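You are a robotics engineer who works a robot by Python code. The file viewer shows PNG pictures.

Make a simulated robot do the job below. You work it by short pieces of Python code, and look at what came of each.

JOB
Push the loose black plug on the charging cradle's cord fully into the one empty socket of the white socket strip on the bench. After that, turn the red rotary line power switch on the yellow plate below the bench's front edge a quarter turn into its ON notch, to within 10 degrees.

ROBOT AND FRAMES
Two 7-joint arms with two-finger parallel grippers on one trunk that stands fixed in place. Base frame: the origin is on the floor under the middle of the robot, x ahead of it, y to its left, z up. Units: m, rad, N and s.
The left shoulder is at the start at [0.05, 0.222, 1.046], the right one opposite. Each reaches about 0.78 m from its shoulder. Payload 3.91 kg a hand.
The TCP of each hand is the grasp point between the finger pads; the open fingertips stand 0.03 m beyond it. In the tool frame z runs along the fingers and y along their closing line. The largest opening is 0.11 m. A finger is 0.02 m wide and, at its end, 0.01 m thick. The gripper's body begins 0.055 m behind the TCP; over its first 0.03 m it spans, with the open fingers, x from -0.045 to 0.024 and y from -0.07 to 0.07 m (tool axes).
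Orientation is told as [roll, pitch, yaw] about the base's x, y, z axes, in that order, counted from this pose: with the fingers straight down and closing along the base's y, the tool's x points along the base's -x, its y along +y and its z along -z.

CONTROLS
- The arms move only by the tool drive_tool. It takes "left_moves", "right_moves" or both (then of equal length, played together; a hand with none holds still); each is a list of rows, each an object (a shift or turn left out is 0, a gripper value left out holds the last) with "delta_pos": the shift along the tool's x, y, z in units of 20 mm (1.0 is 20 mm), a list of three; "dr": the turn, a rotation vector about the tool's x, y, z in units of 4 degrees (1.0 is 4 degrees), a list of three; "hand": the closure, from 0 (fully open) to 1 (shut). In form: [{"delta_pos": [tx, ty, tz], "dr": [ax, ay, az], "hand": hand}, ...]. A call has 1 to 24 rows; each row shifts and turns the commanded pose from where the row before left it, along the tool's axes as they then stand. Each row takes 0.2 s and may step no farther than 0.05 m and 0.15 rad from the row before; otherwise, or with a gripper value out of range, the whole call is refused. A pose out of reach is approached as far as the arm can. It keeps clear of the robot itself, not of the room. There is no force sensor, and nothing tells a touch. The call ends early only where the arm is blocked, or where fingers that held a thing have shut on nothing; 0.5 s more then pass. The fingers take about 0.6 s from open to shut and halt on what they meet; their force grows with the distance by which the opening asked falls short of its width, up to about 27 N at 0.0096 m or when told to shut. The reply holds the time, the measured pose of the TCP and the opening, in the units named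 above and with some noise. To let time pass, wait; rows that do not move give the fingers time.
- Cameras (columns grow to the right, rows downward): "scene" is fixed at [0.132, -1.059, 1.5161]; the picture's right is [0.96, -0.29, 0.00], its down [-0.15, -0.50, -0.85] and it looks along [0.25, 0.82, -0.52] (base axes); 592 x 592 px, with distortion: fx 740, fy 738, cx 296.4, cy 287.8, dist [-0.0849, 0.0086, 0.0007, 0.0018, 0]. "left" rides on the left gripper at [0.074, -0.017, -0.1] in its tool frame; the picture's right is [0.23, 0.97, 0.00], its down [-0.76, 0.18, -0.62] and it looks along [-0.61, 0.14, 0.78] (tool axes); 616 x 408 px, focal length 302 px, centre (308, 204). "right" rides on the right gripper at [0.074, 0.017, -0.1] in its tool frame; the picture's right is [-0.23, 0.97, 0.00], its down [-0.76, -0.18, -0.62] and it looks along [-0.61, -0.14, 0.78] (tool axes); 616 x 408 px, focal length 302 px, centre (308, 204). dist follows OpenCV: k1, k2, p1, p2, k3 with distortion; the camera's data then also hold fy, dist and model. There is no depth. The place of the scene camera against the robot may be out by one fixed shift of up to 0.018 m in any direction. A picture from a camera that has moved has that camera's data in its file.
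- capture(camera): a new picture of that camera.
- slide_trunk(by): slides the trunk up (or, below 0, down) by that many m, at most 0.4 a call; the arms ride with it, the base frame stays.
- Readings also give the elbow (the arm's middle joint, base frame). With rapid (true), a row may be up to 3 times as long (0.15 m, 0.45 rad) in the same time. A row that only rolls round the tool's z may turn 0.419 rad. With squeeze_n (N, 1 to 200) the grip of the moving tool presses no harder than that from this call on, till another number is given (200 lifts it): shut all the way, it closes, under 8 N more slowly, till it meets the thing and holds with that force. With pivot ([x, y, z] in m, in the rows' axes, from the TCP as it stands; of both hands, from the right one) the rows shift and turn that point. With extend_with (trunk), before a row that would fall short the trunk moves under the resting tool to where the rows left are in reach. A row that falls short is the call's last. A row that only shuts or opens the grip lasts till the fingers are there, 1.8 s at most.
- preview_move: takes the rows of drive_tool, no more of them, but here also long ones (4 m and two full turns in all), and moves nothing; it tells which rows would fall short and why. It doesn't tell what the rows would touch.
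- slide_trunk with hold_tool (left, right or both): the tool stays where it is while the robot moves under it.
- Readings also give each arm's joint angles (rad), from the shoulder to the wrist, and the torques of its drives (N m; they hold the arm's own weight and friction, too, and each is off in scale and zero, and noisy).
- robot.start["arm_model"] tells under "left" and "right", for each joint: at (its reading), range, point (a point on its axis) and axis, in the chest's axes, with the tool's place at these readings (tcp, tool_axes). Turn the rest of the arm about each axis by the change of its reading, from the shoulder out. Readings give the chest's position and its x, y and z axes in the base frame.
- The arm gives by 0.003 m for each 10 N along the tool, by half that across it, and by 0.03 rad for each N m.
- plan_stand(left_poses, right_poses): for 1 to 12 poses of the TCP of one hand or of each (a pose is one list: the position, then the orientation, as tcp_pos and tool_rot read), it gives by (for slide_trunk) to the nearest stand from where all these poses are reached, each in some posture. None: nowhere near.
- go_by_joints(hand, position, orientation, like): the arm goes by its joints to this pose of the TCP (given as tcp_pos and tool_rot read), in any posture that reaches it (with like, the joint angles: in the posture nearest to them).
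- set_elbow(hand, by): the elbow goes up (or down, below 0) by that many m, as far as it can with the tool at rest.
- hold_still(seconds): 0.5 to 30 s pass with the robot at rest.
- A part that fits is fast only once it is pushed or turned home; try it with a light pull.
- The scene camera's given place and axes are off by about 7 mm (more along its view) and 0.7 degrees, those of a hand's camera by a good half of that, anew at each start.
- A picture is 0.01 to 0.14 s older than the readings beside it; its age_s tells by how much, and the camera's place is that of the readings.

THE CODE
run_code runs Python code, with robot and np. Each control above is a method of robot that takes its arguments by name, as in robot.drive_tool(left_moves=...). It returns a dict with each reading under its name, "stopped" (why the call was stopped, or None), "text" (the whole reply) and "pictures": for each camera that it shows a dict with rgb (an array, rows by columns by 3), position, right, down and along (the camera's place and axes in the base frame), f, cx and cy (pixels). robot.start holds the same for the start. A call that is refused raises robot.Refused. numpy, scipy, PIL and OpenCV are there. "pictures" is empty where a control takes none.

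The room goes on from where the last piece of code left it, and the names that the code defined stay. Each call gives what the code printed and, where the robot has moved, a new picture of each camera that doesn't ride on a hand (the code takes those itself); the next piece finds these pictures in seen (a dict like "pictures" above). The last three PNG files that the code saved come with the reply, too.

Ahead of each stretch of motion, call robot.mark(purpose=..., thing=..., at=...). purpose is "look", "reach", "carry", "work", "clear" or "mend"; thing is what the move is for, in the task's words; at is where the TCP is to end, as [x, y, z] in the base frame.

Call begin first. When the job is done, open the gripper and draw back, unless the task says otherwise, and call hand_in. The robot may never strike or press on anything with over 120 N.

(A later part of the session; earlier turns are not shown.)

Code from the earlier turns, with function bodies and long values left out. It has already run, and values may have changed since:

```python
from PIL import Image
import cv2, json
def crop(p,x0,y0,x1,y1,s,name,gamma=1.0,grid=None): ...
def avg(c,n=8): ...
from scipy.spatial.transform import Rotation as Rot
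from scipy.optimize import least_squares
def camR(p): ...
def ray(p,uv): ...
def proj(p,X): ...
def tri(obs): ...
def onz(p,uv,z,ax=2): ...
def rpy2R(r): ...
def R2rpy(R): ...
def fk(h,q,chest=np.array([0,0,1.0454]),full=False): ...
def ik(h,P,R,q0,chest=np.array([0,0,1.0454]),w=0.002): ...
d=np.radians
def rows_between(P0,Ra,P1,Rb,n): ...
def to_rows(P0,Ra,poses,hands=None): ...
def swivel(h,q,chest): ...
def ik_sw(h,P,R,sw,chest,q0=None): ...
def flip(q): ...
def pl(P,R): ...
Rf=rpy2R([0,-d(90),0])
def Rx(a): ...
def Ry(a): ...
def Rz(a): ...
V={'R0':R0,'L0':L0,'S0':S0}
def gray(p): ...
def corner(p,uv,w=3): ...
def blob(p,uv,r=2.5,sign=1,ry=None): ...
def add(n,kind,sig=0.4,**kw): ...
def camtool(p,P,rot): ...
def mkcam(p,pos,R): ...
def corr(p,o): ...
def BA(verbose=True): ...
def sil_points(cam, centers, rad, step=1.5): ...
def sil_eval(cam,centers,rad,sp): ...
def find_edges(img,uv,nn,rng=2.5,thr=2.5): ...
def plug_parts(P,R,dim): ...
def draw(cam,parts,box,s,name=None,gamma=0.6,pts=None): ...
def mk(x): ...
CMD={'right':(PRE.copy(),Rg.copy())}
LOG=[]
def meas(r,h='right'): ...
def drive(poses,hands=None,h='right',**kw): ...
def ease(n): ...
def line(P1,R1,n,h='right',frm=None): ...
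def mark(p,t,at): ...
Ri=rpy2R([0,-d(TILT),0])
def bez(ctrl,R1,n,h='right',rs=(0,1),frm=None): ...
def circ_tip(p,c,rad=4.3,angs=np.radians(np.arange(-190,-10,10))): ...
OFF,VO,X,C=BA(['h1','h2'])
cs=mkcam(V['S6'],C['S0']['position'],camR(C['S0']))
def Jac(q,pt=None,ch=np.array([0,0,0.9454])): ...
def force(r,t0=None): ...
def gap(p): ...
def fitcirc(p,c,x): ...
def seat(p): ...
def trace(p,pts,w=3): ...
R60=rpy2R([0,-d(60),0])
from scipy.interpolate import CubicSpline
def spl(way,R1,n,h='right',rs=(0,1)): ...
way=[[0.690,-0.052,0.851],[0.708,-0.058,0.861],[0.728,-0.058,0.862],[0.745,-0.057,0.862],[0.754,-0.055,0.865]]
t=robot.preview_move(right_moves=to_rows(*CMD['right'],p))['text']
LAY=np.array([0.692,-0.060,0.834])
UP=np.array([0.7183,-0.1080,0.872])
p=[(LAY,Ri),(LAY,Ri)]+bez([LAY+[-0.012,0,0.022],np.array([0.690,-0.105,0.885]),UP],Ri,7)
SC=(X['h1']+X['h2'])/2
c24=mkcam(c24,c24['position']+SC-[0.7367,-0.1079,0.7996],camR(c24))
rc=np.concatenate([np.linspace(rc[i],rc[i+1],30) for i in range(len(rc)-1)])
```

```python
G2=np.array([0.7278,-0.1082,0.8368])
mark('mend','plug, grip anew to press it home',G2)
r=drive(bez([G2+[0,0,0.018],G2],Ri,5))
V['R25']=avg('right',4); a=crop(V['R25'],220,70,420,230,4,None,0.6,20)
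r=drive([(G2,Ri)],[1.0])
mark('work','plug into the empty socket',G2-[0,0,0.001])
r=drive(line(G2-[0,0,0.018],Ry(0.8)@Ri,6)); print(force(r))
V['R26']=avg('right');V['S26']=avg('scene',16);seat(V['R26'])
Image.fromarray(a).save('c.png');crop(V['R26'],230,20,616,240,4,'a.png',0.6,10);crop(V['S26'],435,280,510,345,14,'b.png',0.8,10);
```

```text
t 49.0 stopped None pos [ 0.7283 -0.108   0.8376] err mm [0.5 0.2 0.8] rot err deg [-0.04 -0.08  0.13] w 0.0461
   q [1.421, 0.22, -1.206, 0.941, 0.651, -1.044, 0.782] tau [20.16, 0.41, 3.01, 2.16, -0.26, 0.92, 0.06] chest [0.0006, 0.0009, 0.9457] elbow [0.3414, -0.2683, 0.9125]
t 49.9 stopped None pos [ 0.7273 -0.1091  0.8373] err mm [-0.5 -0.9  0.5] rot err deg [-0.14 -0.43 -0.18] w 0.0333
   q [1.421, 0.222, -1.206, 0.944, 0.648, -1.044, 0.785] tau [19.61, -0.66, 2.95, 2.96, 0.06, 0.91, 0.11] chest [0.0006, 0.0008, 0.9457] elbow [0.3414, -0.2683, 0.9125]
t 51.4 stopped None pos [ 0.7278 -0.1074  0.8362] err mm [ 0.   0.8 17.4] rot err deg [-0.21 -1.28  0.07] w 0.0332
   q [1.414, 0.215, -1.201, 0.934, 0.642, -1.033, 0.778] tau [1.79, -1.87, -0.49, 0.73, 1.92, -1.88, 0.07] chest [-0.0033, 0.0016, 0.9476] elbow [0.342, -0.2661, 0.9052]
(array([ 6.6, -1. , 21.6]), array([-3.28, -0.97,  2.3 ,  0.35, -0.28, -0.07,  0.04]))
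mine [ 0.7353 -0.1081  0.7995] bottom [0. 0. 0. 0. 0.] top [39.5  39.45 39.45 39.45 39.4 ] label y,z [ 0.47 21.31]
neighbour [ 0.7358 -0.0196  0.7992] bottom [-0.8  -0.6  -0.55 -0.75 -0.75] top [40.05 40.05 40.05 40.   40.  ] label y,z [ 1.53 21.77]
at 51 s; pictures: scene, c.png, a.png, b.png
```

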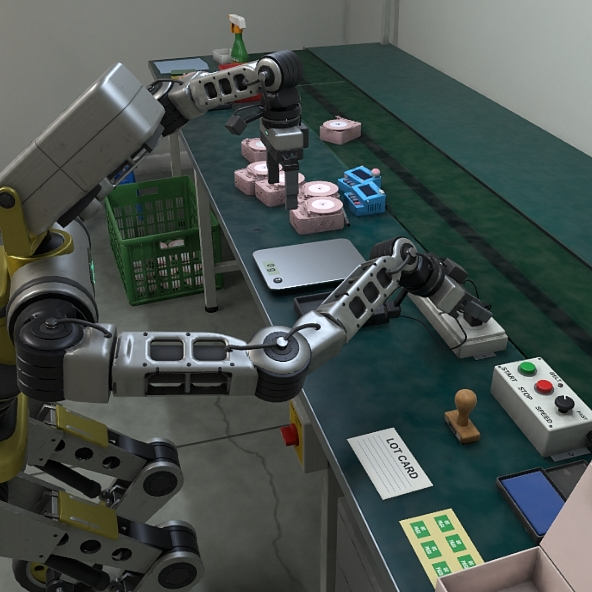

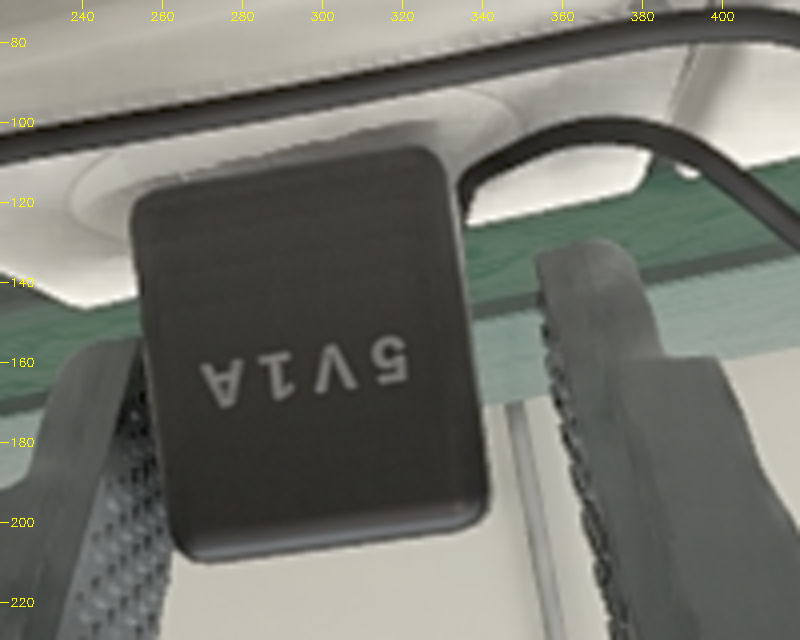

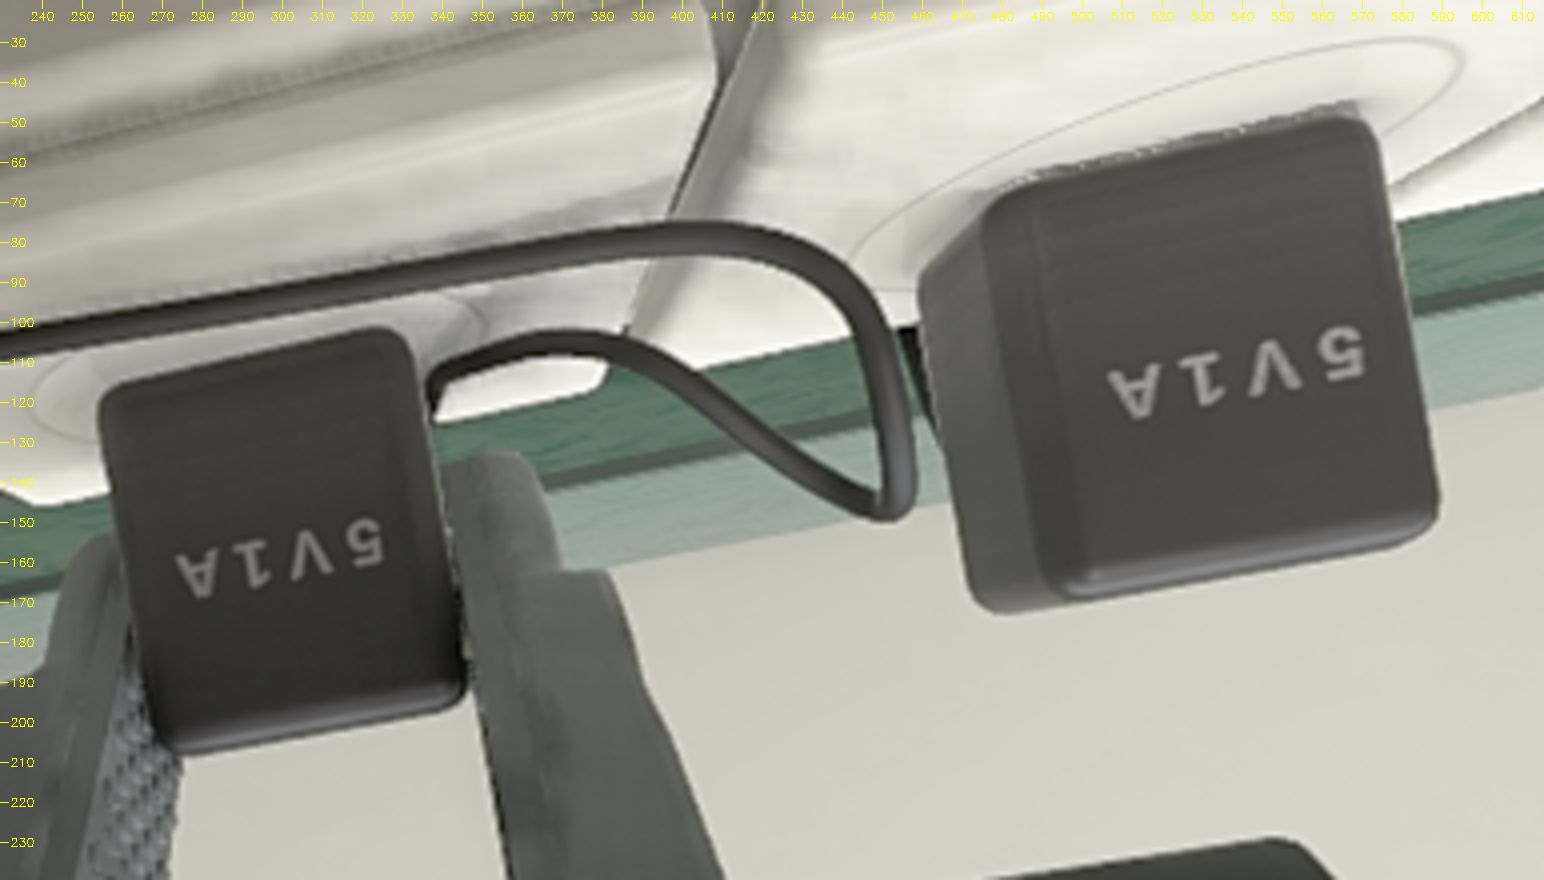

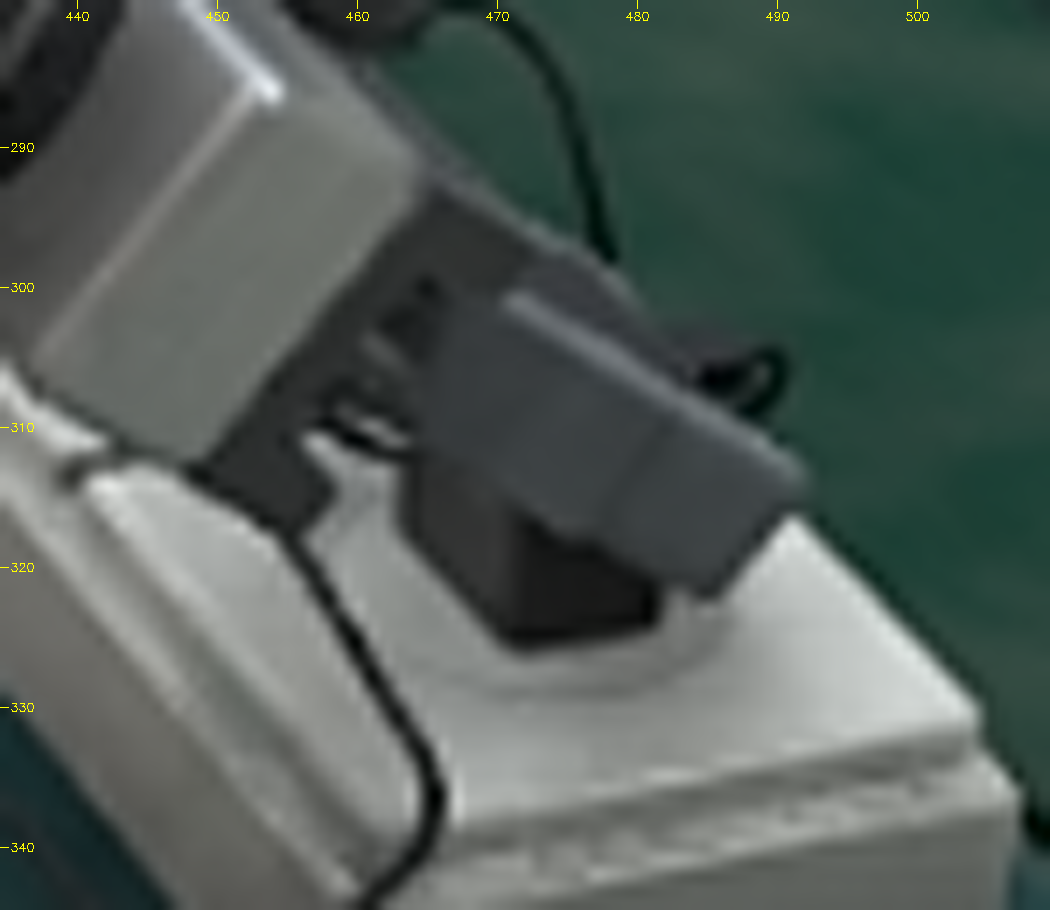

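```python
G3=np.array([0.7278,-0.1080,0.8402])
mark('work','plug in the socket, light pull',G3)
r=drive(line(G3,Ri,6)); print(force(r))
V['R27']=avg('right');seat(V['R27'])
crop(V['R27'],230,20,616,240,4,'a.png',0.6,10);
```

```text
t 52.7 stopped None pos [ 0.7283 -0.1088  0.8359] err mm [ 0.5 -0.8 -4.3] rot err deg [-0.21  0.26 -0.1 ] w 0.0332
   q [1.419, 0.213, -1.196, 0.932, 0.651, -1.049, 0.77] tau [26.1, -0.86, 3.82, 3.94, -0.69, 2.14, 0.06] chest [0.0006, 0.0001, 0.9461] elbow [0.3418, -0.2689, 0.9105]
(array([-2.2, -2.5, -6.3]), array([ 1.11,  0.55, -0.9 , -0.  ,  0.09,  0.04,  0.03]))
mine [ 0.7358 -0.1082  0.7999] bottom [0.25 0.25 0.3  0.2  0.25] top [39.7  39.7  39.65 39.65 39.65] label y,z [ 0.44 21.6 ]
neighbour [ 0.7363 -0.0196  0.7996] bottom [-0.9  -0.65 -0.85 -0.75 -0.8 ] top [40.1  40.1  40.1  40.15 40.1 ] label y,z [ 1.46 21.75]
at 53 s; pictures: scene, a.png
```

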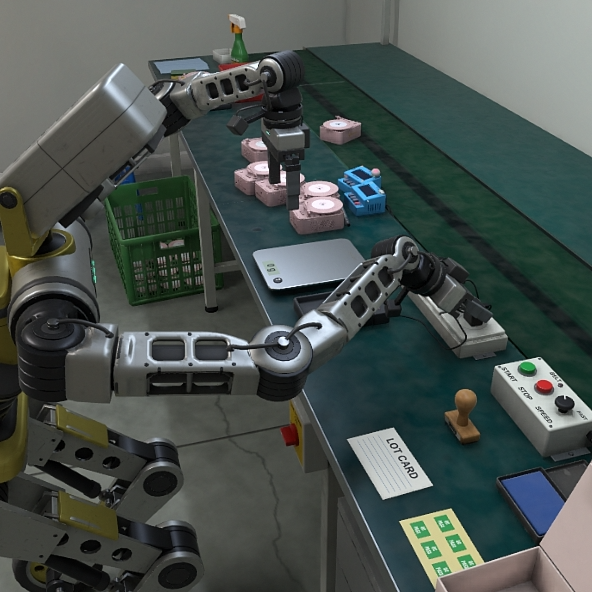

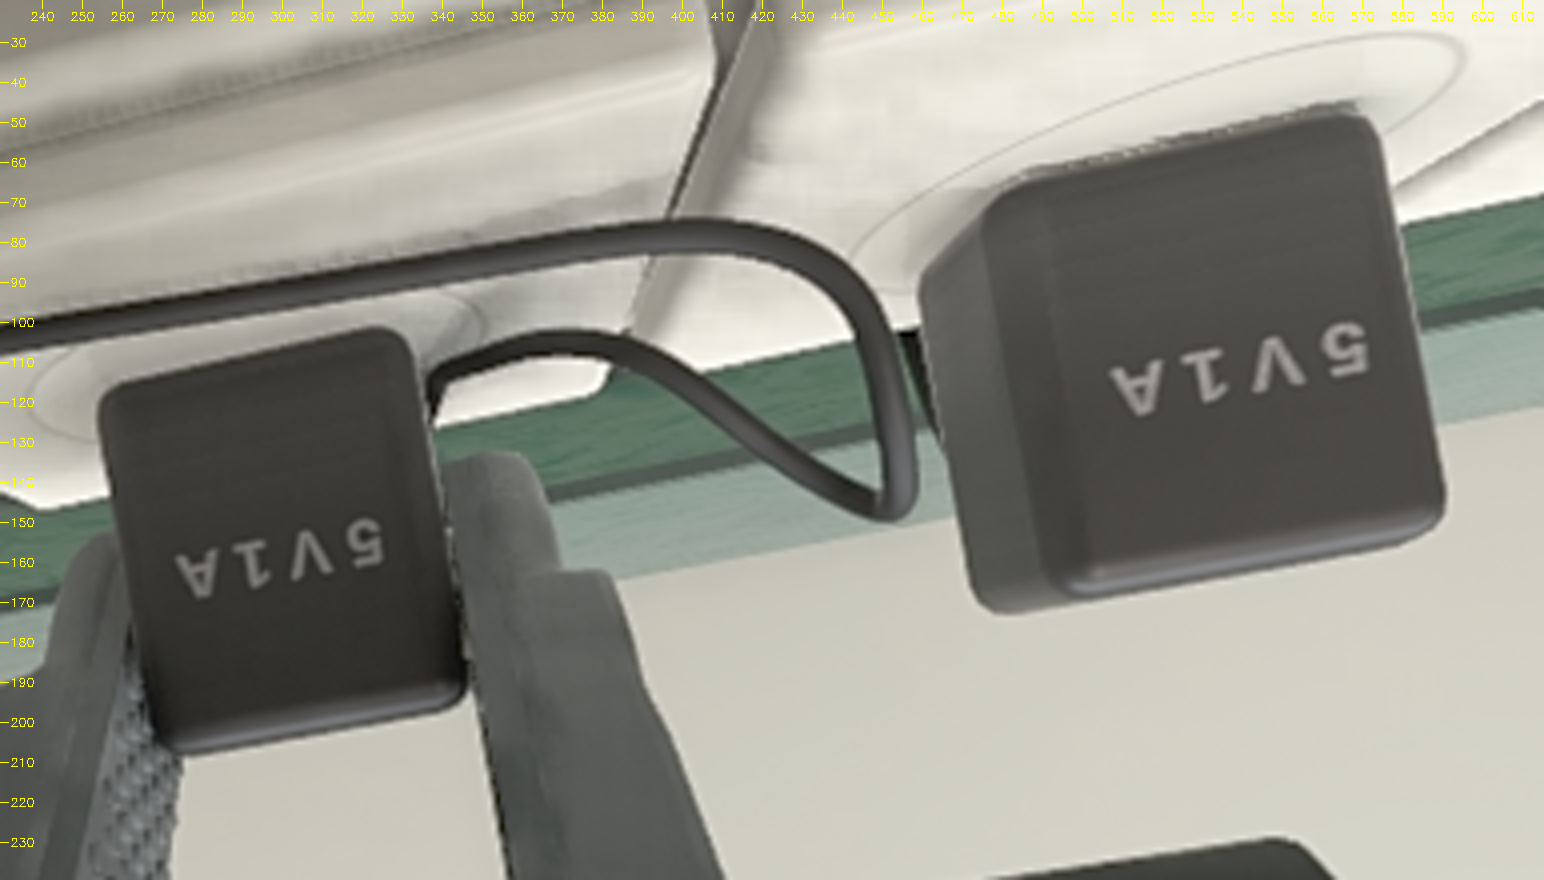

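```python
def wire(cam,segs,box,s,gamma=0.6):
    a=crop(cam,*box,s,None,gamma,10)
    for S in segs:
        uv=(proj(cam,np.array(S))-box[:2]+0.5)*s; cv2.polylines(a,[np.round(uv*8).astype(np.int32)],False,(0,255,255),1,cv2.LINE_AA,3)
    return a
def knob(c,ang=0,xf=0.3925,xd=0.4095,xp=0.416,w=0.042,t=0.009,rd=0.021):
    R=Rx(ang); o=np.array([0,c[0],c[1]]); segs=[]
    cor=[(w/2,t/2),(-w/2,t/2),(-w/2,-t/2),(w/2,-t/2),(w/2,t/2)]
    for x in(xf,xd): segs.append([o+R@[x,a,b] for a,b in cor])
    for a,b in cor[:4]: segs.append([o+R@[xf,a,b],o+R@[xd,a,b]])
    for x in(xd,xp): segs.append([o+[x,rd*np.cos(a),rd*np.sin(a)] for a in np.linspace(0,2*np.pi,40)])
    return segs
k=knob((-0.0944,0.608))
Image.fromarray(np.hstack([wire(C['S0'],k,(272,415,308,455),20),wire(C['R1'],k,(390,10,432,50),20)])).save('a.png')
KE=np.array([0.403,-0.0944,0.608])
for h,psis in [('right',[0,10,20,30,-10,-20,-30]),('left',[0,-10,-20,-25,-30,-35,-40,-45])]:
  for psi in psis:
    for a in [-90,90]:
        out=[];ps=[]
        for turn in [0,45,90]:
            R=Rx(turn)@Rz(psi)@Rx(a)@Rf; P=KE-0.029*R[:,2]; ps.append(pl(P,R))
            if turn==0: ps.insert(0,pl(P-0.022*R[:,2],R))
        print(h,psi,a,[robot.plan_stand(**{h+'_poses':[q]})['by'] for q in ps],'all',robot.plan_stand(**{h+'_poses':ps})['by'])
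```

```text
right 0 -90 [-0.1, -0.1, -0.1, -0.1] all -0.1
right 0 90 [None, None, -0.1, -0.1] all None
right 10 -90 [-0.1, -0.1, None, None] all None
right 10 90 [-0.1, -0.1, None, None] all None
right 20 -90 [-0.1, 0.0, None, None] all None
right 20 90 [-0.1, -0.1, None, None] all None
right 30 -90 [0.0, 0.0, None, None] all None
right 30 90 [0.0, 0.0, None, None] all None
right -10 -90 [-0.1, -0.1, 0.0, 0.0] all -0.1
right -10 90 [None, None, 0.0, 0.0] all None
right -20 -90 [None, 0.0, 0.0, 0.0] all None
right -20 90 [None, None, 0.0, 0.0] all None
right -30 -90 [0.1, 0.0, 0.0, 0.0] all 0.1
right -30 90 [None, None, 0.0, 0.0] all None
left 0 -90 [None, None, None, None] all None
left 0 90 [None, None, -0.1, -0.1] all None
left -10 -90 [None, None, -0.1, 0.0] all None
left -10 90 [None, None, 0.0, 0.0] all None
left -20 -90 [None, None, -0.1, 0.0] all None
left -20 90 [None, None, 0.0, 0.0] all None
left -25 -90 [None, None, -0.1, 0.0] all None
left -25 90 [None, None, 0.0, 0.0] all None
left -30 -90 [None, None, -0.1, 0.0] all None
left -30 90 [None, None, 0.0, 0.0] all None
left -35 -90 [None, None, -0.1, 0.0] all None
left -35 90 [None, None, 0.0, 0.0] all None
left -40 -90 [None, None, 0.0, 0.0] all None
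left -40 90 [-0.1, None, 0.0, 0.0] all None
left -45 -90 [0.0, 0.0, 0.0, 0.0] all 0.0
left -45 90 [-0.1, -0.1, 0.0, 0.0] all -0.1
at 53 s; pictures: scene, a.png
```

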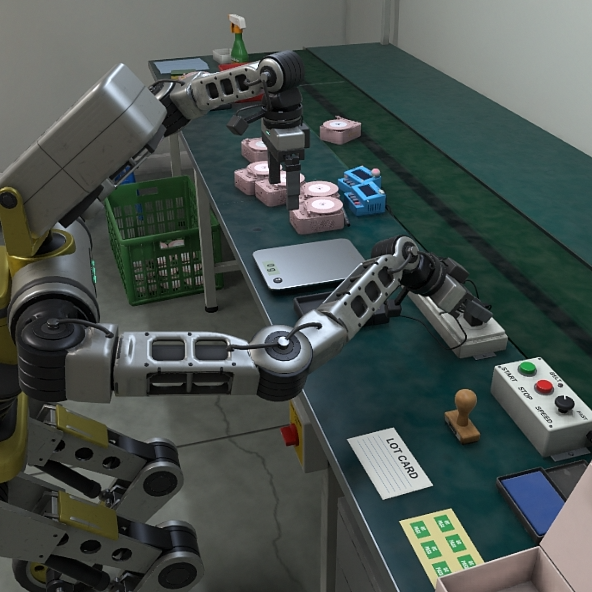

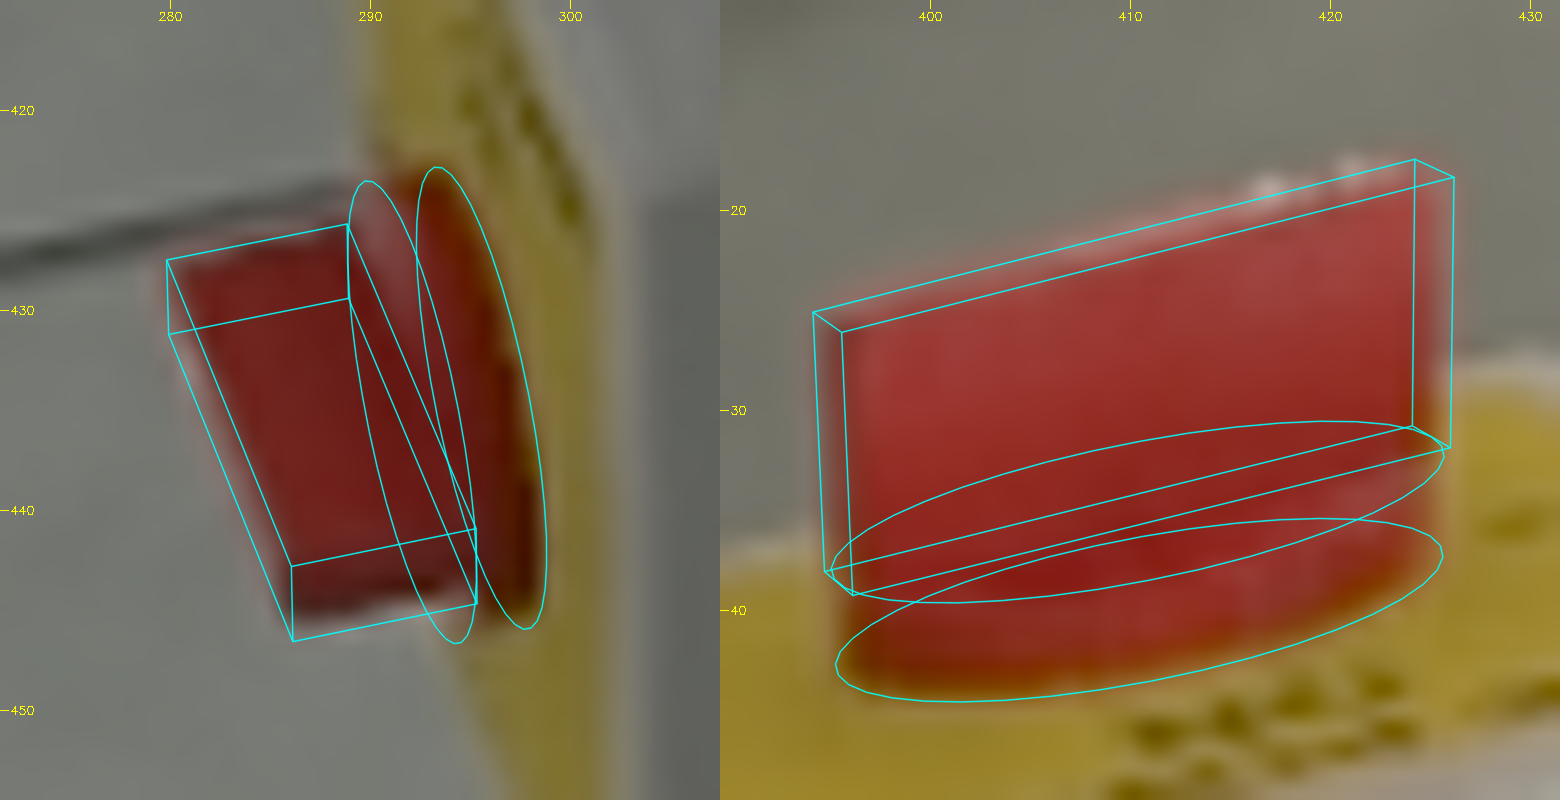

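```python
from scipy.optimize import minimize
KY,KZ=-0.0944,0.609
Rk=Rx(-90)@Rf
PK=np.array([0.350,KY,KZ+0.1])
OUT=(np.array([0.690,-0.108,0.882]),Ri)
ch=np.array([0,0,0.946])
qa,e=ik('right',*OUT,np.array(LOG[-1]['right_joint angles']),ch)
HP=np.array([[x,y,0.03] for x in(-.01,.01) for y in(-.035,.035)]+[[x,y,z] for x in(-.05,.03) for y in(-.072,.072) for z in(-.055,-.10)]+[[0.1,0.017+y,-0.1+z] for y in(-.025,.025) for z in(-.025,.025)]+[[x,y,-0.19] for x,y in[(.05,0),(-.05,0),(0,.05),(0,-.05)]])
def clr(P,R):
    W=P+HP@R.T; dx=0.412-W[:,0]; dz=W[:,2]-np.where(W[:,0]>0.52,0.80,0.79)
    return np.where((dx>0)&(dz>0),np.hypot(dx,dz),np.maximum(dx,dz))
def jpath(qa,qb,v,ss):
    c=[qa,v[:7],v[7:14],v[14:],qb]; from math import comb
    return [sum(comb(4,i)*s**i*(1-s)**(4-i)*c[i] for i in range(5)) for s in ss]
PATHS={}
for sw in [35,50,65]:
    qb,e=ik_sw('right',PK,Rk,d(sw),ch,np.array([0.3,0.6,-1.3,2.1,-1.1,-1.3,0])); print(sw,qb,e)
    def f(v):
        qs=jpath(qa,qb,v,np.linspace(0,1,17)); F=[fk('right',q,ch) for q in qs]
        return np.r_[0.25*np.diff(qs,axis=0).ravel(),3*np.diff([p for p,_ in F],axis=0).ravel(),np.ravel([30*np.clip(0.03-clr(*x),0,None) for x in F[1:-1]]),[5*max(0,q[3]-2.3) for q in qs]]
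    s=least_squares(f,np.ravel([qa+(qb-qa)*t for t in(.25,.5,.75)]),max_nfev=25)
    qs=jpath(qa,qb,s.x,ease(20)); p=[]
    for q in qs:
        P,R=fk('right',q,ch); p.append((P,Rot.from_matrix(R).as_matrix()))
    p[-1]=(PK,Rk); PATHS[sw]=p
    for (P,R),q in list(zip(p,qs))[1::2]: print('  ',np.round(P,3),np.round(R[:,2],2),np.round(R[:,0],2),np.round(q,2),round(clr(P,R).min(),3))
    print(robot.preview_move(right_moves=to_rows(*CMD['right'],[OUT]+p))['text'])
```

```text
35 [ 0.2148  0.6161 -1.3483  2.2417 -1.2141 -1.4154 -0.1029] 3.386671711977361e-16
   [ 0.642 -0.106  0.883] [ 0.78 -0.02 -0.63] [-0.61 -0.3  -0.74] [ 1.39  0.39 -1.1   1.46  0.61 -1.41  0.61] 0.048
   [ 0.588 -0.113  0.896] [ 0.85 -0.09 -0.51] [-0.47 -0.56 -0.68] [ 1.31  0.47 -1.09  1.78  0.42 -1.58  0.46] 0.055
   [ 0.54  -0.111  0.918] [ 0.97 -0.14 -0.22] [-0.25 -0.71 -0.65] [ 1.28  0.53 -1.2   2.06  0.08 -1.67  0.44] 0.049
   [ 0.487 -0.094  0.933] [ 0.98 -0.1   0.15] [ 0.   -0.83 -0.55] [ 1.3   0.56 -1.47  2.23 -0.37 -1.73  0.46] 0.042
   [ 0.43  -0.082  0.924] [ 0.89 -0.02  0.45] [ 0.13 -0.95 -0.29] [ 1.35  0.55 -1.81  2.3  -0.82 -1.85  0.34] 0.04
   [ 0.384 -0.093  0.892] [0.8  0.02 0.61] [-0.   -1.    0.04] [ 1.36  0.52 -2.11  2.29 -1.16 -2.02  0.04] 0.03
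   [ 0.355 -0.109  0.849] [ 0.79 -0.01  0.61] [-0.22 -0.93  0.28] [ 1.25  0.51 -2.21  2.26 -1.33 -2.13 -0.31] 0.049
   [ 0.341 -0.103  0.8  ] [ 0.89 -0.06  0.46] [-0.26 -0.88  0.39] [ 0.96  0.53 -2.05  2.23 -1.36 -2.05 -0.47] 0.028
   [ 0.343 -0.09   0.751] [ 0.98 -0.05  0.2 ] [-0.11 -0.95  0.28] [ 0.56  0.57 -1.7   2.23 -1.29 -1.75 -0.36] 0.032
   [ 0.35  -0.094  0.709] [ 1. -0. -0.] [-0. -1. -0.] [ 0.21  0.62 -1.35  2.24 -1.21 -1.42 -0.1 ] 0.032
every row is in reach
50 [ 0.5006  0.6343 -1.6376  2.2417 -1.1111 -1.6349 -0.0081] 1.7278201896215766e-16
   [ 0.66  -0.115  0.878] [ 0.84  0.02 -0.55] [-0.53 -0.21 -0.82] [ 1.35  0.43 -1.12  1.45  0.55 -1.26  0.72] 0.031
   [ 0.606 -0.107  0.896] [ 0.88  0.03 -0.47] [-0.4  -0.48 -0.78] [ 1.33  0.52 -1.14  1.76  0.46 -1.37  0.57] 0.045
   [ 0.544 -0.09   0.909] [ 0.91 -0.02 -0.41] [-0.29 -0.73 -0.62] [ 1.43  0.55 -1.27  2.    0.42 -1.57  0.46] 0.06
   [ 0.499 -0.088  0.912] [ 0.95 -0.17 -0.28] [-0.27 -0.88 -0.38] [ 1.55  0.49 -1.48  2.14  0.3  -1.84  0.41] 0.062
   [ 0.463 -0.089  0.909] [ 0.96 -0.3  -0.  ] [-0.28 -0.91 -0.3 ] [ 1.54  0.39 -1.68  2.2  -0.05 -2.12  0.4 ] 0.042
   [ 0.414 -0.086  0.883] [ 0.92 -0.34  0.22] [-0.21 -0.87 -0.45] [ 1.33  0.31 -1.78  2.23 -0.58 -2.31  0.38] 0.031
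   [ 0.358 -0.097  0.84 ] [ 0.88 -0.39  0.27] [-0.15 -0.77 -0.62] [ 0.99  0.31 -1.78  2.24 -1.12 -2.33  0.33] 0.029
   [ 0.325 -0.11   0.804] [ 0.88 -0.38  0.28] [-0.17 -0.81 -0.57] [ 0.68  0.39 -1.72  2.25 -1.4  -2.17  0.23] 0.044
   [ 0.331 -0.104  0.763] [ 0.96 -0.2   0.2 ] [-0.14 -0.95 -0.27] [ 0.52  0.52 -1.67  2.25 -1.35 -1.89  0.1 ] 0.042
   [ 0.35  -0.094  0.709] [ 1. -0. -0.] [-0. -1. -0.] [ 0.5   0.63 -1.64  2.24 -1.11 -1.63 -0.01] 0.032
every row is in reach
65 [ 0.7781  0.5861 -1.9187  2.2418 -0.9834 -1.8421  0.1128] 1.3607223345067763e-16
   [ 0.66  -0.113  0.883] [ 0.84 -0.17 -0.52] [-0.48 -0.67 -0.56] [ 1.46  0.36 -1.28  1.4   0.47 -1.4   0.33] 0.038
   [ 0.614 -0.106  0.886] [ 0.9  -0.22 -0.38] [-0.27 -0.96 -0.1 ] [ 1.41  0.41 -1.32  1.66  0.27 -1.54 -0.12] 0.038
   [ 0.563 -0.092  0.889] [ 0.94 -0.13 -0.31] [-0.13 -0.99  0.03] [ 1.3   0.46 -1.26  1.92  0.15 -1.62 -0.29] 0.046
   [ 0.517 -0.082  0.892] [ 0.97 -0.06 -0.25] [-0.09 -0.99 -0.09] [ 1.17  0.48 -1.18  2.12  0.02 -1.68 -0.23] 0.043
   [ 0.475 -0.076  0.886] [ 0.98 -0.1  -0.15] [-0.12 -0.98 -0.16] [ 1.08  0.43 -1.24  2.24 -0.22 -1.82 -0.17] 0.03
   [ 0.424 -0.07   0.872] [ 0.98 -0.2   0.02] [-0.2  -0.98 -0.07] [ 1.04  0.36 -1.46  2.29 -0.58 -2.03 -0.22] 0.033
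   [ 0.368 -0.072  0.847] [ 0.95 -0.24  0.2 ] [-0.26 -0.96  0.07] [ 1.03  0.31 -1.76  2.3  -0.95 -2.22 -0.35] 0.029
   [ 0.336 -0.081  0.812] [ 0.94 -0.19  0.29] [-0.24 -0.96  0.16] [ 0.98  0.34 -1.97  2.28 -1.15 -2.25 -0.37] 0.037
   [ 0.337 -0.086  0.764] [ 0.98 -0.08  0.21] [-0.11 -0.98  0.15] [ 0.89  0.45 -2.01  2.26 -1.13 -2.08 -0.17] 0.038
   [ 0.35  -0.094  0.709] [ 1. -0. -0.] [-0. -1. -0.] [ 0.78  0.59 -1.92  2.24 -0.98 -1.84  0.11] 0.032
every row is in reach
at 53 s; pictures: scene
```

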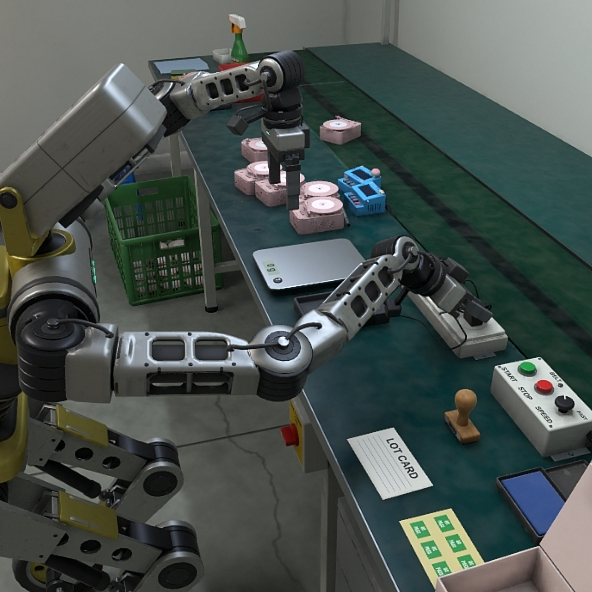

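```python
save=CMD['right']; cand={}
for y in [-0.095,-0.07,-0.13]:
  for rs in [(0,0.7),(0,0.9),(0,1.0)]:
    p=bez([np.array([0.60,y,0.93]),np.array([0.40,y,0.93]),np.array([0.335,y,0.87]),PK],Rk,20,rs=rs,frm=OUT); cand[y,rs[1]]=p
    print(y,rs,'clr',round(min(clr(*x).min() for x in p),3),'wrist-shoulder',round(min(np.linalg.norm(P-0.19*R[:,2]-[0.05,-0.222,0.946]) for P,R in p),3),'step',round(np.linalg.norm(np.diff([x[0] for x in p],axis=0),axis=1).max(),3),robot.preview_move(right_moves=to_rows(*CMD['right'],[OUT]+p))['text'])
```

```text
-0.095 (0, 0.7) clr 0.018 wrist-shoulder 0.211 step 0.033 right hand would fall short: row 14, 15, 16, 17, 18, 19, 20, 21 (row 14: joint 4, 6 at its end (1 is at the shoulder); short by 0.024 m and 0.122 rad; another posture of the arm reaches the last pose; with extend_with the robot looks for a place from which the rows are in reach)
-0.095 (0, 0.9) clr 0.019 wrist-shoulder 0.213 step 0.033 right hand would fall short: row 14, 15, 16, 17, 18, 19, 20, 21 (row 14: joint 4, 6 at its end (1 is at the shoulder); short by 0.016 m and 0.07 rad; another posture of the arm reaches the last pose; with extend_with the robot looks for a place from which the rows are in reach)
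-0.095 (0, 1.0) clr 0.021 wrist-shoulder 0.213 step 0.033 right hand would fall short: row 14, 15, 16, 18, 19, 20, 21 (row 14: joint 4, 6 at its end (1 is at the shoulder); short by 0.01 m and 0.035 rad; another posture of the arm reaches the last pose; with extend_with the robot looks for a place from which the rows are in reach)
-0.07 (0, 0.7) clr 0.018 wrist-shoulder 0.222 step 0.033 every row is in reach
-0.07 (0, 0.9) clr 0.019 wrist-shoulder 0.224 step 0.033 every row is in reach
-0.07 (0, 1.0) clr 0.021 wrist-shoulder 0.225 step 0.033 every row is in reach
-0.13 (0, 0.7) clr 0.018 wrist-shoulder 0.196 step 0.033 right hand would fall short: row 13, 14, 15, 16, 17 (row 13: joint 4 at its end (1 is at the shoulder); short by 0.028 m and 0.14 rad; another posture of the arm reaches the last pose; with extend_with the robot looks for a place from which the rows are in reach)
-0.13 (0, 0.9) clr 0.019 wrist-shoulder 0.197 step 0.033 right hand would fall short: row 13, 14, 15, 16, 17, 18, 19, 20, 21 (row 13: joint 4, 6 at its end (1 is at the shoulder); short by 0.02 m and 0.087 rad; another posture of the arm reaches the last pose; with extend_with the robot looks for a place from which the rows are in reach)
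-0.13 (0, 1.0) clr 0.021 wrist-shoulder 0.198 step 0.033 right hand would fall short: row 13, 14, 15, 16, 17, 18, 19, 20, 21 (row 13: joint 4, 6 at its end (1 is at the shoulder); short by 0.018 m and 0.07 rad; another posture of the arm reaches the last pose; with extend_with the robot looks for a place from which the rows are in reach)
at 53 s; pictures: scene
```

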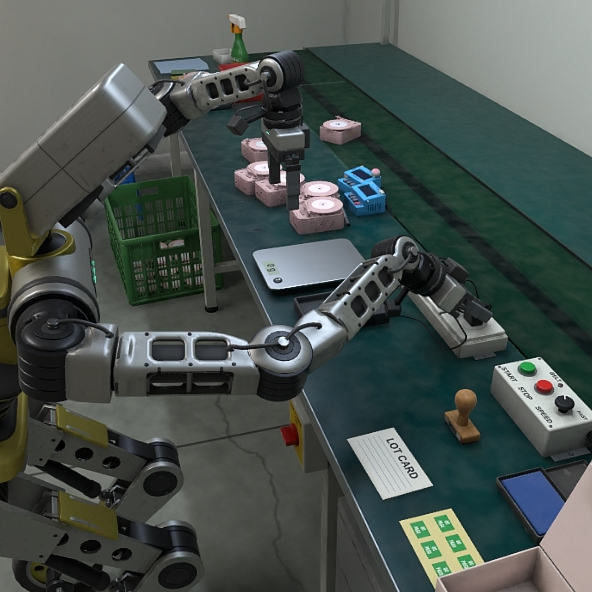

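```python
a=(np.array([0.7280,-0.1082,0.8360]),Ri)
mark('clear','plug',OUT[0])
r=drive([a,a,a]+bez([a[0]+[-0.012,0,0.022],OUT[0]],Ri,4,frm=a),[None,0.62,0.58]+[None]*4)
V['R28']=avg('right');V['S28']=avg('scene',16);seat(V['R28'])
crop(V['R28'],200,0,560,160,4,'a.png',0.6,20);crop(V['S28'],390,240,520,370,9,'b.png',0.8,10);
```

```text
t 54.8 stopped None pos [ 0.6909 -0.1082  0.8828] err mm [ 0.9 -0.2  0.8] rot err deg [-0.11  0.03  0.04] w 0.046
   q [1.461, 0.319, -1.182, 1.196, 0.675, -1.227, 0.841] tau [19.13, 0.62, 3.77, 1.78, -0.27, 0.82, 0.08] chest [0.0003, 0.0003, 0.9462] elbow [0.3366, -0.2981, 0.9213]
mine [ 0.7374 -0.1079  0.7997] bottom [ 0.1  -1.35  0.1   0.1   0.1 ] top [39.05 39.1  39.1  39.1  40.  ] label y,z [ 0.62 21.32]
neighbour [ 0.7378 -0.0195  0.7995] bottom [-1.55 -2.3  -0.75  0.3   1.9 ] top [39.3  39.35 39.3  39.35 42.25] label y,z [ 1.51 21.36]
at 55 s; pictures: scene, a.png, b.png
```

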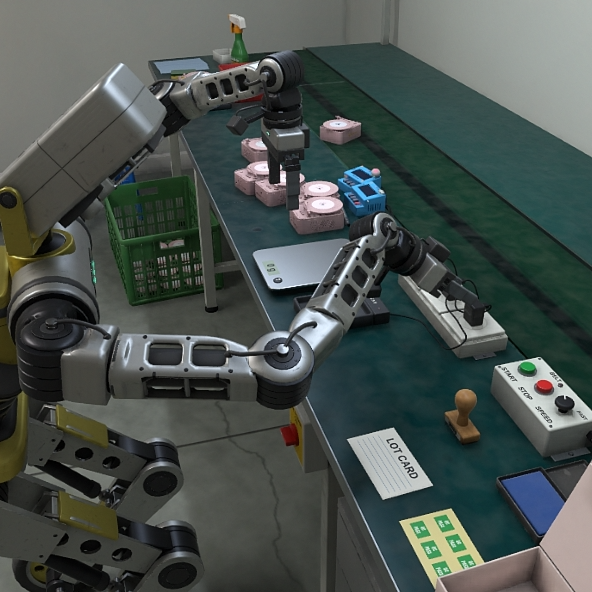

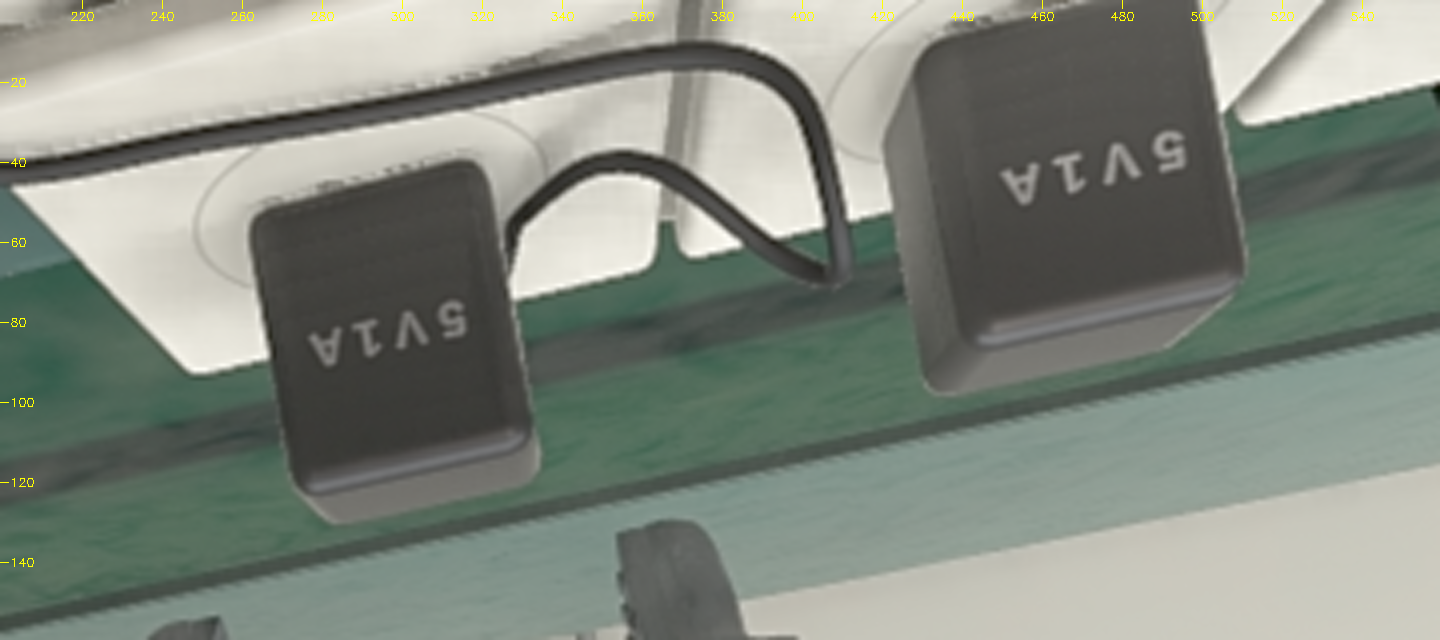

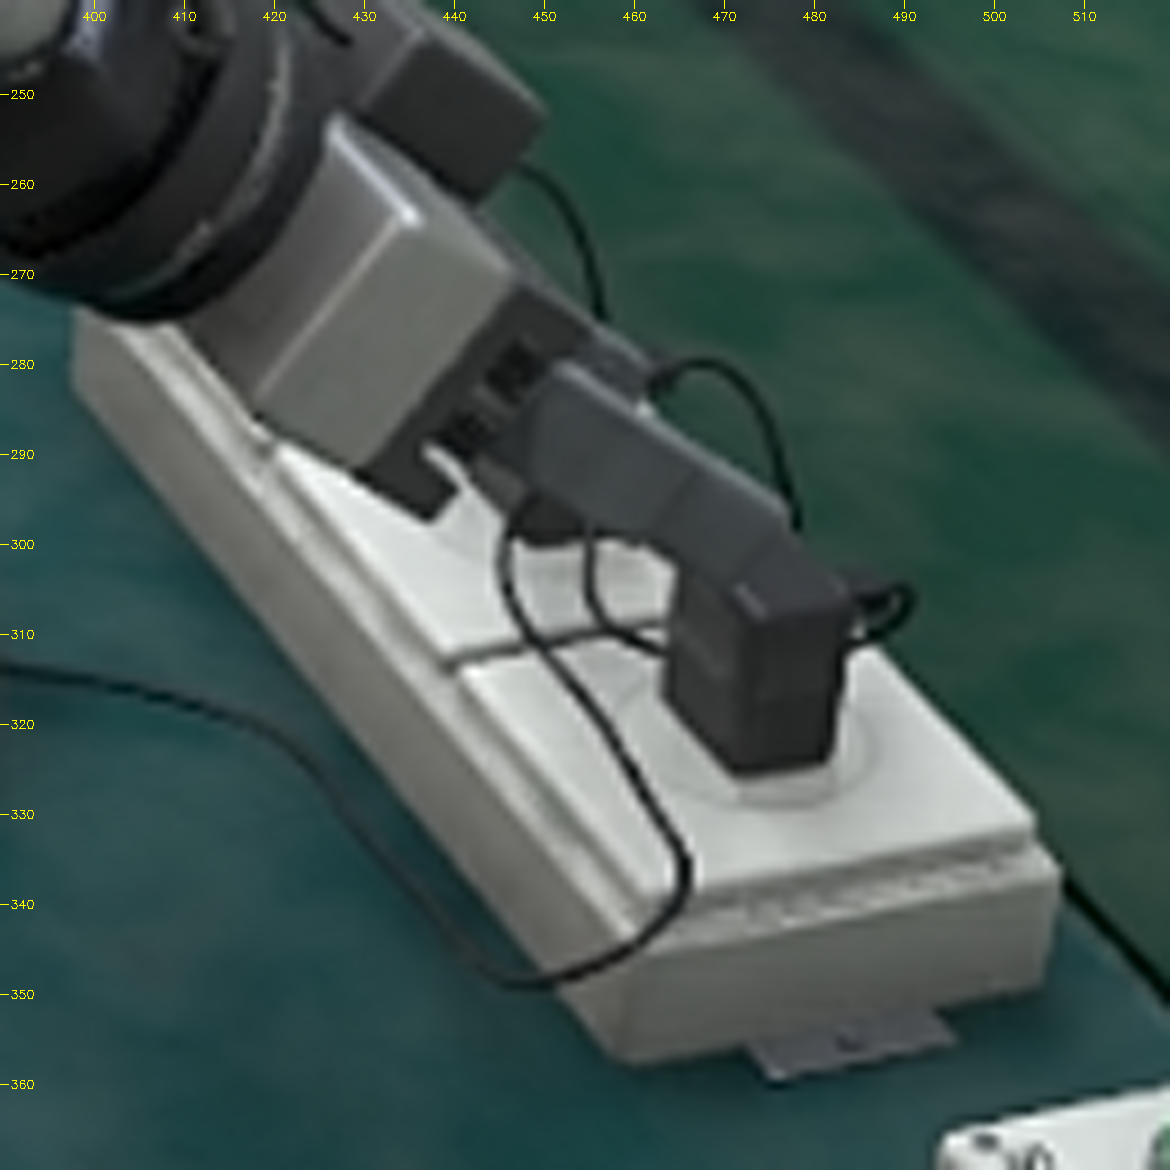

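```python
y=-0.062
p=bez([np.array([0.60,y,0.93]),np.array([0.40,y,0.93]),np.array([0.335,y,0.87]),PK],Rk,20)
t=robot.preview_move(right_moves=to_rows(*CMD['right'],p))['text'];print(t)
if 'every row' in t:
    mark('reach','red rotary line power switch',PK)
    r=drive(p,[None]*8+[0.68]+[None]*11); print(r['text'])
    V['R29']=avg('right');V['S29']=avg('scene')
    Image.fromarray(wire(corr(V['R29'],OFF['R']),knob((KY,KZ)),(0,0,616,320),2.5)).save('a.png')
```

```text
every row is in reach
t 60.7 stopped None pos [ 0.3505 -0.094   0.7085] err mm [ 0.5  0.4 -0.5] rot err deg [-0.06 -0.24 -0.05] w 0.0351
   q [0.134, 0.595, -1.267, 2.234, -1.244, -1.347, -0.122] tau [4.2, 0.95, 0.96, 5.51, -0.64, 0.3, 0.01] chest [0.0003, 0.0003, 0.9466] elbow [0.0897, -0.3737, 0.6919]
time_s: 60.7
left_tcp_pos: [0.4539, 0.1065, 1.0165]
left_tool_rot: [0.001, -0.001, 0.002]
left_gripper_width: 0.1096
left_joint angles: [2.15, 0.393, -1.585, 1.283, -1.1, 1.911, -2.173]
left_joint torques: [12.33, 0.12, 5.03, -3.01, -0.04, 0.06, -0.08]
left_elbow: [0.2835, 0.3192, 1.1013]
right_tcp_pos: [0.3505, -0.094, 0.7085]
right_tool_rot: [-1.575, 0.001, 1.57]
right_gripper_width: 0.0351
right_joint angles: [0.134, 0.595, -1.267, 2.234, -1.244, -1.347, -0.122]
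right_joint torques: [4.2, 0.95, 0.96, 5.51, -0.64, 0.3, 0.01]
right_elbow: [0.0897, -0.3737, 0.6919]
right joints allow a turn about the tool's z of: [1.745, -3.142]
trunk travel left (down, up): [-0.188, 0.294]
chest position: [0.0003, 0.0003, 0.9466]
chest axes: [[1.0, 0.0, 0.0], [0.0, 1.0, 0.0], [0.0, 0.0, 1.0]]
at 61 s; pictures: scene, a.png
```

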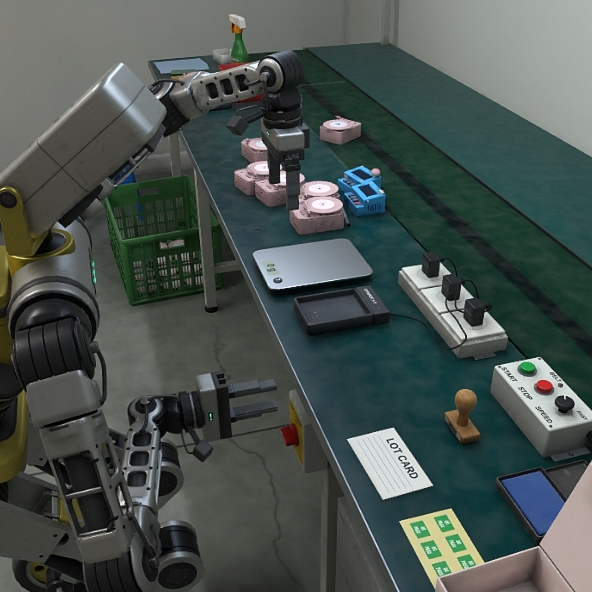

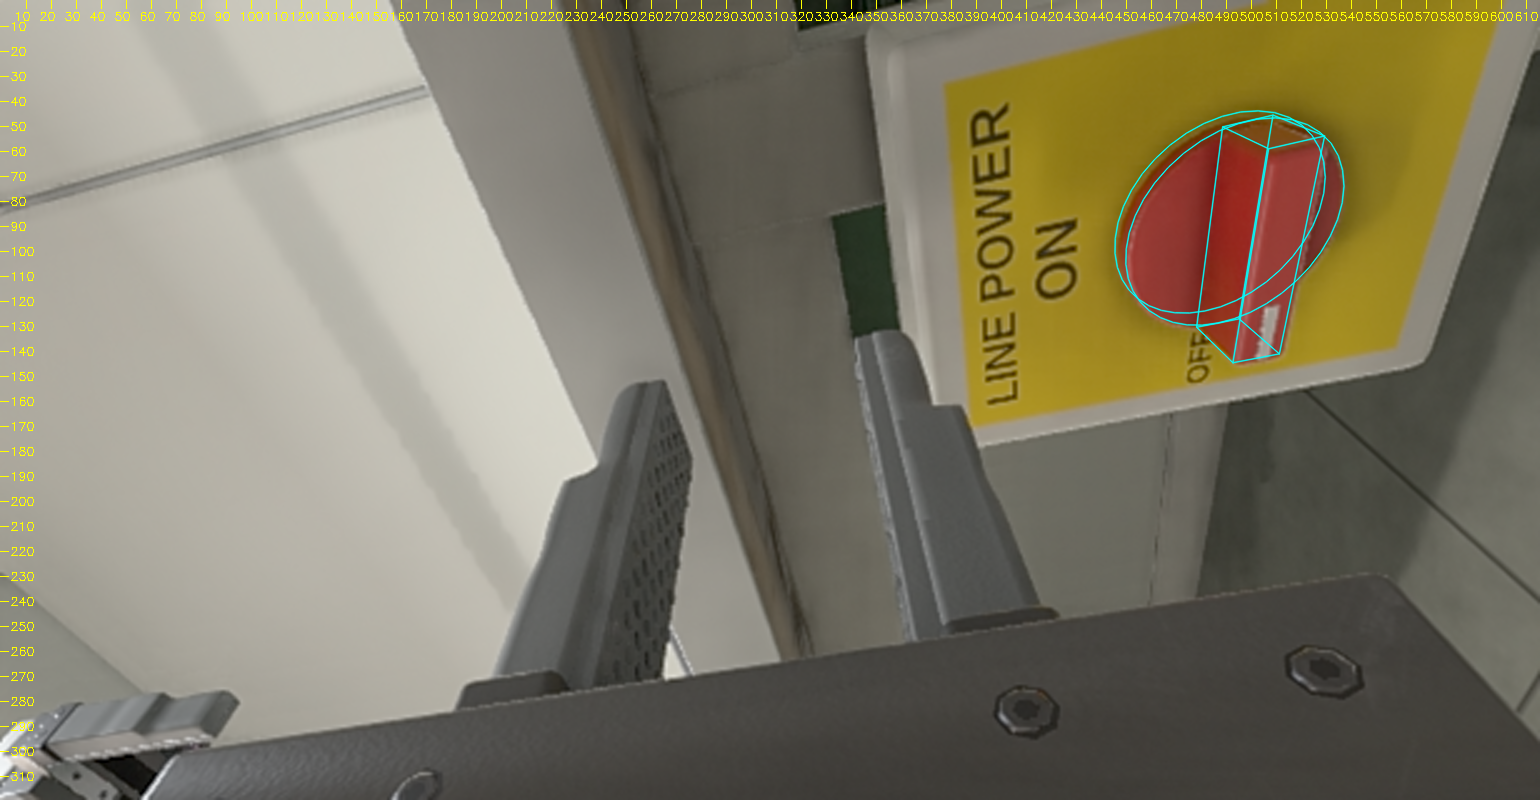

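```python
mark('reach','red rotary line power switch',PK-[0,0,0.1])
r=robot.slide_trunk(by=-0.1); print(r['text'])
CMD['right']=meas(r)
V['R30']=avg('right');V['S30']=avg('scene')
Image.fromarray(wire(corr(V['R30'],OFF['R']),knob((KY,KZ)),(180,20,440,220),5)).save('a.png')
KG=np.array([0.3775,KY,KZ])
print(robot.preview_move(right_moves=to_rows(*CMD['right'],[(KG,Rk)]+[(KG,Rx(a)@Rk) for a in[15,30,45,60,75,90,95]]+[(KG-[0.03,0,0],Rx(90)@Rk)]))['text'])
```

```text
time_s: 62.3
left_tcp_pos: [0.4527, 0.1073, 0.9289]
left_tool_rot: [0.001, -0.001, 0.001]
left_gripper_width: 0.1096
left_joint angles: [2.154, 0.393, -1.588, 1.281, -1.096, 1.911, -2.175]
left_joint torques: [11.95, 1.14, 4.88, -2.63, -0.08, -0.05, -0.02]
left_elbow: [0.2841, 0.3173, 1.0157]
right_tcp_pos: [0.3507, -0.0947, 0.6216]
right_tool_rot: [-1.573, -0.001, 1.57]
right_gripper_width: 0.0351
right_joint angles: [0.147, 0.599, -1.274, 2.239, -1.236, -1.356, -0.124]
right_joint torques: [4.16, 1.03, 1.25, 5.03, -0.72, 0.35, 0.02]
right_elbow: [0.0937, -0.3759, 0.6052]
right hand out of reach, approached as far as the arm can: row 1 (row 1: the arm would meet the robot's body; short by 0.012 m and 0.0 rad)
trunk travel left (down, up): [-0.1, 0.382]
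chest position: [0.0004, -0.0006, 0.858]
chest axes: [[1.0, 0.0, 0.0], [0.0, 1.0, 0.0], [0.0, 0.0, 1.0]]
every row is in reach
at 62 s; pictures: scene, a.png
```

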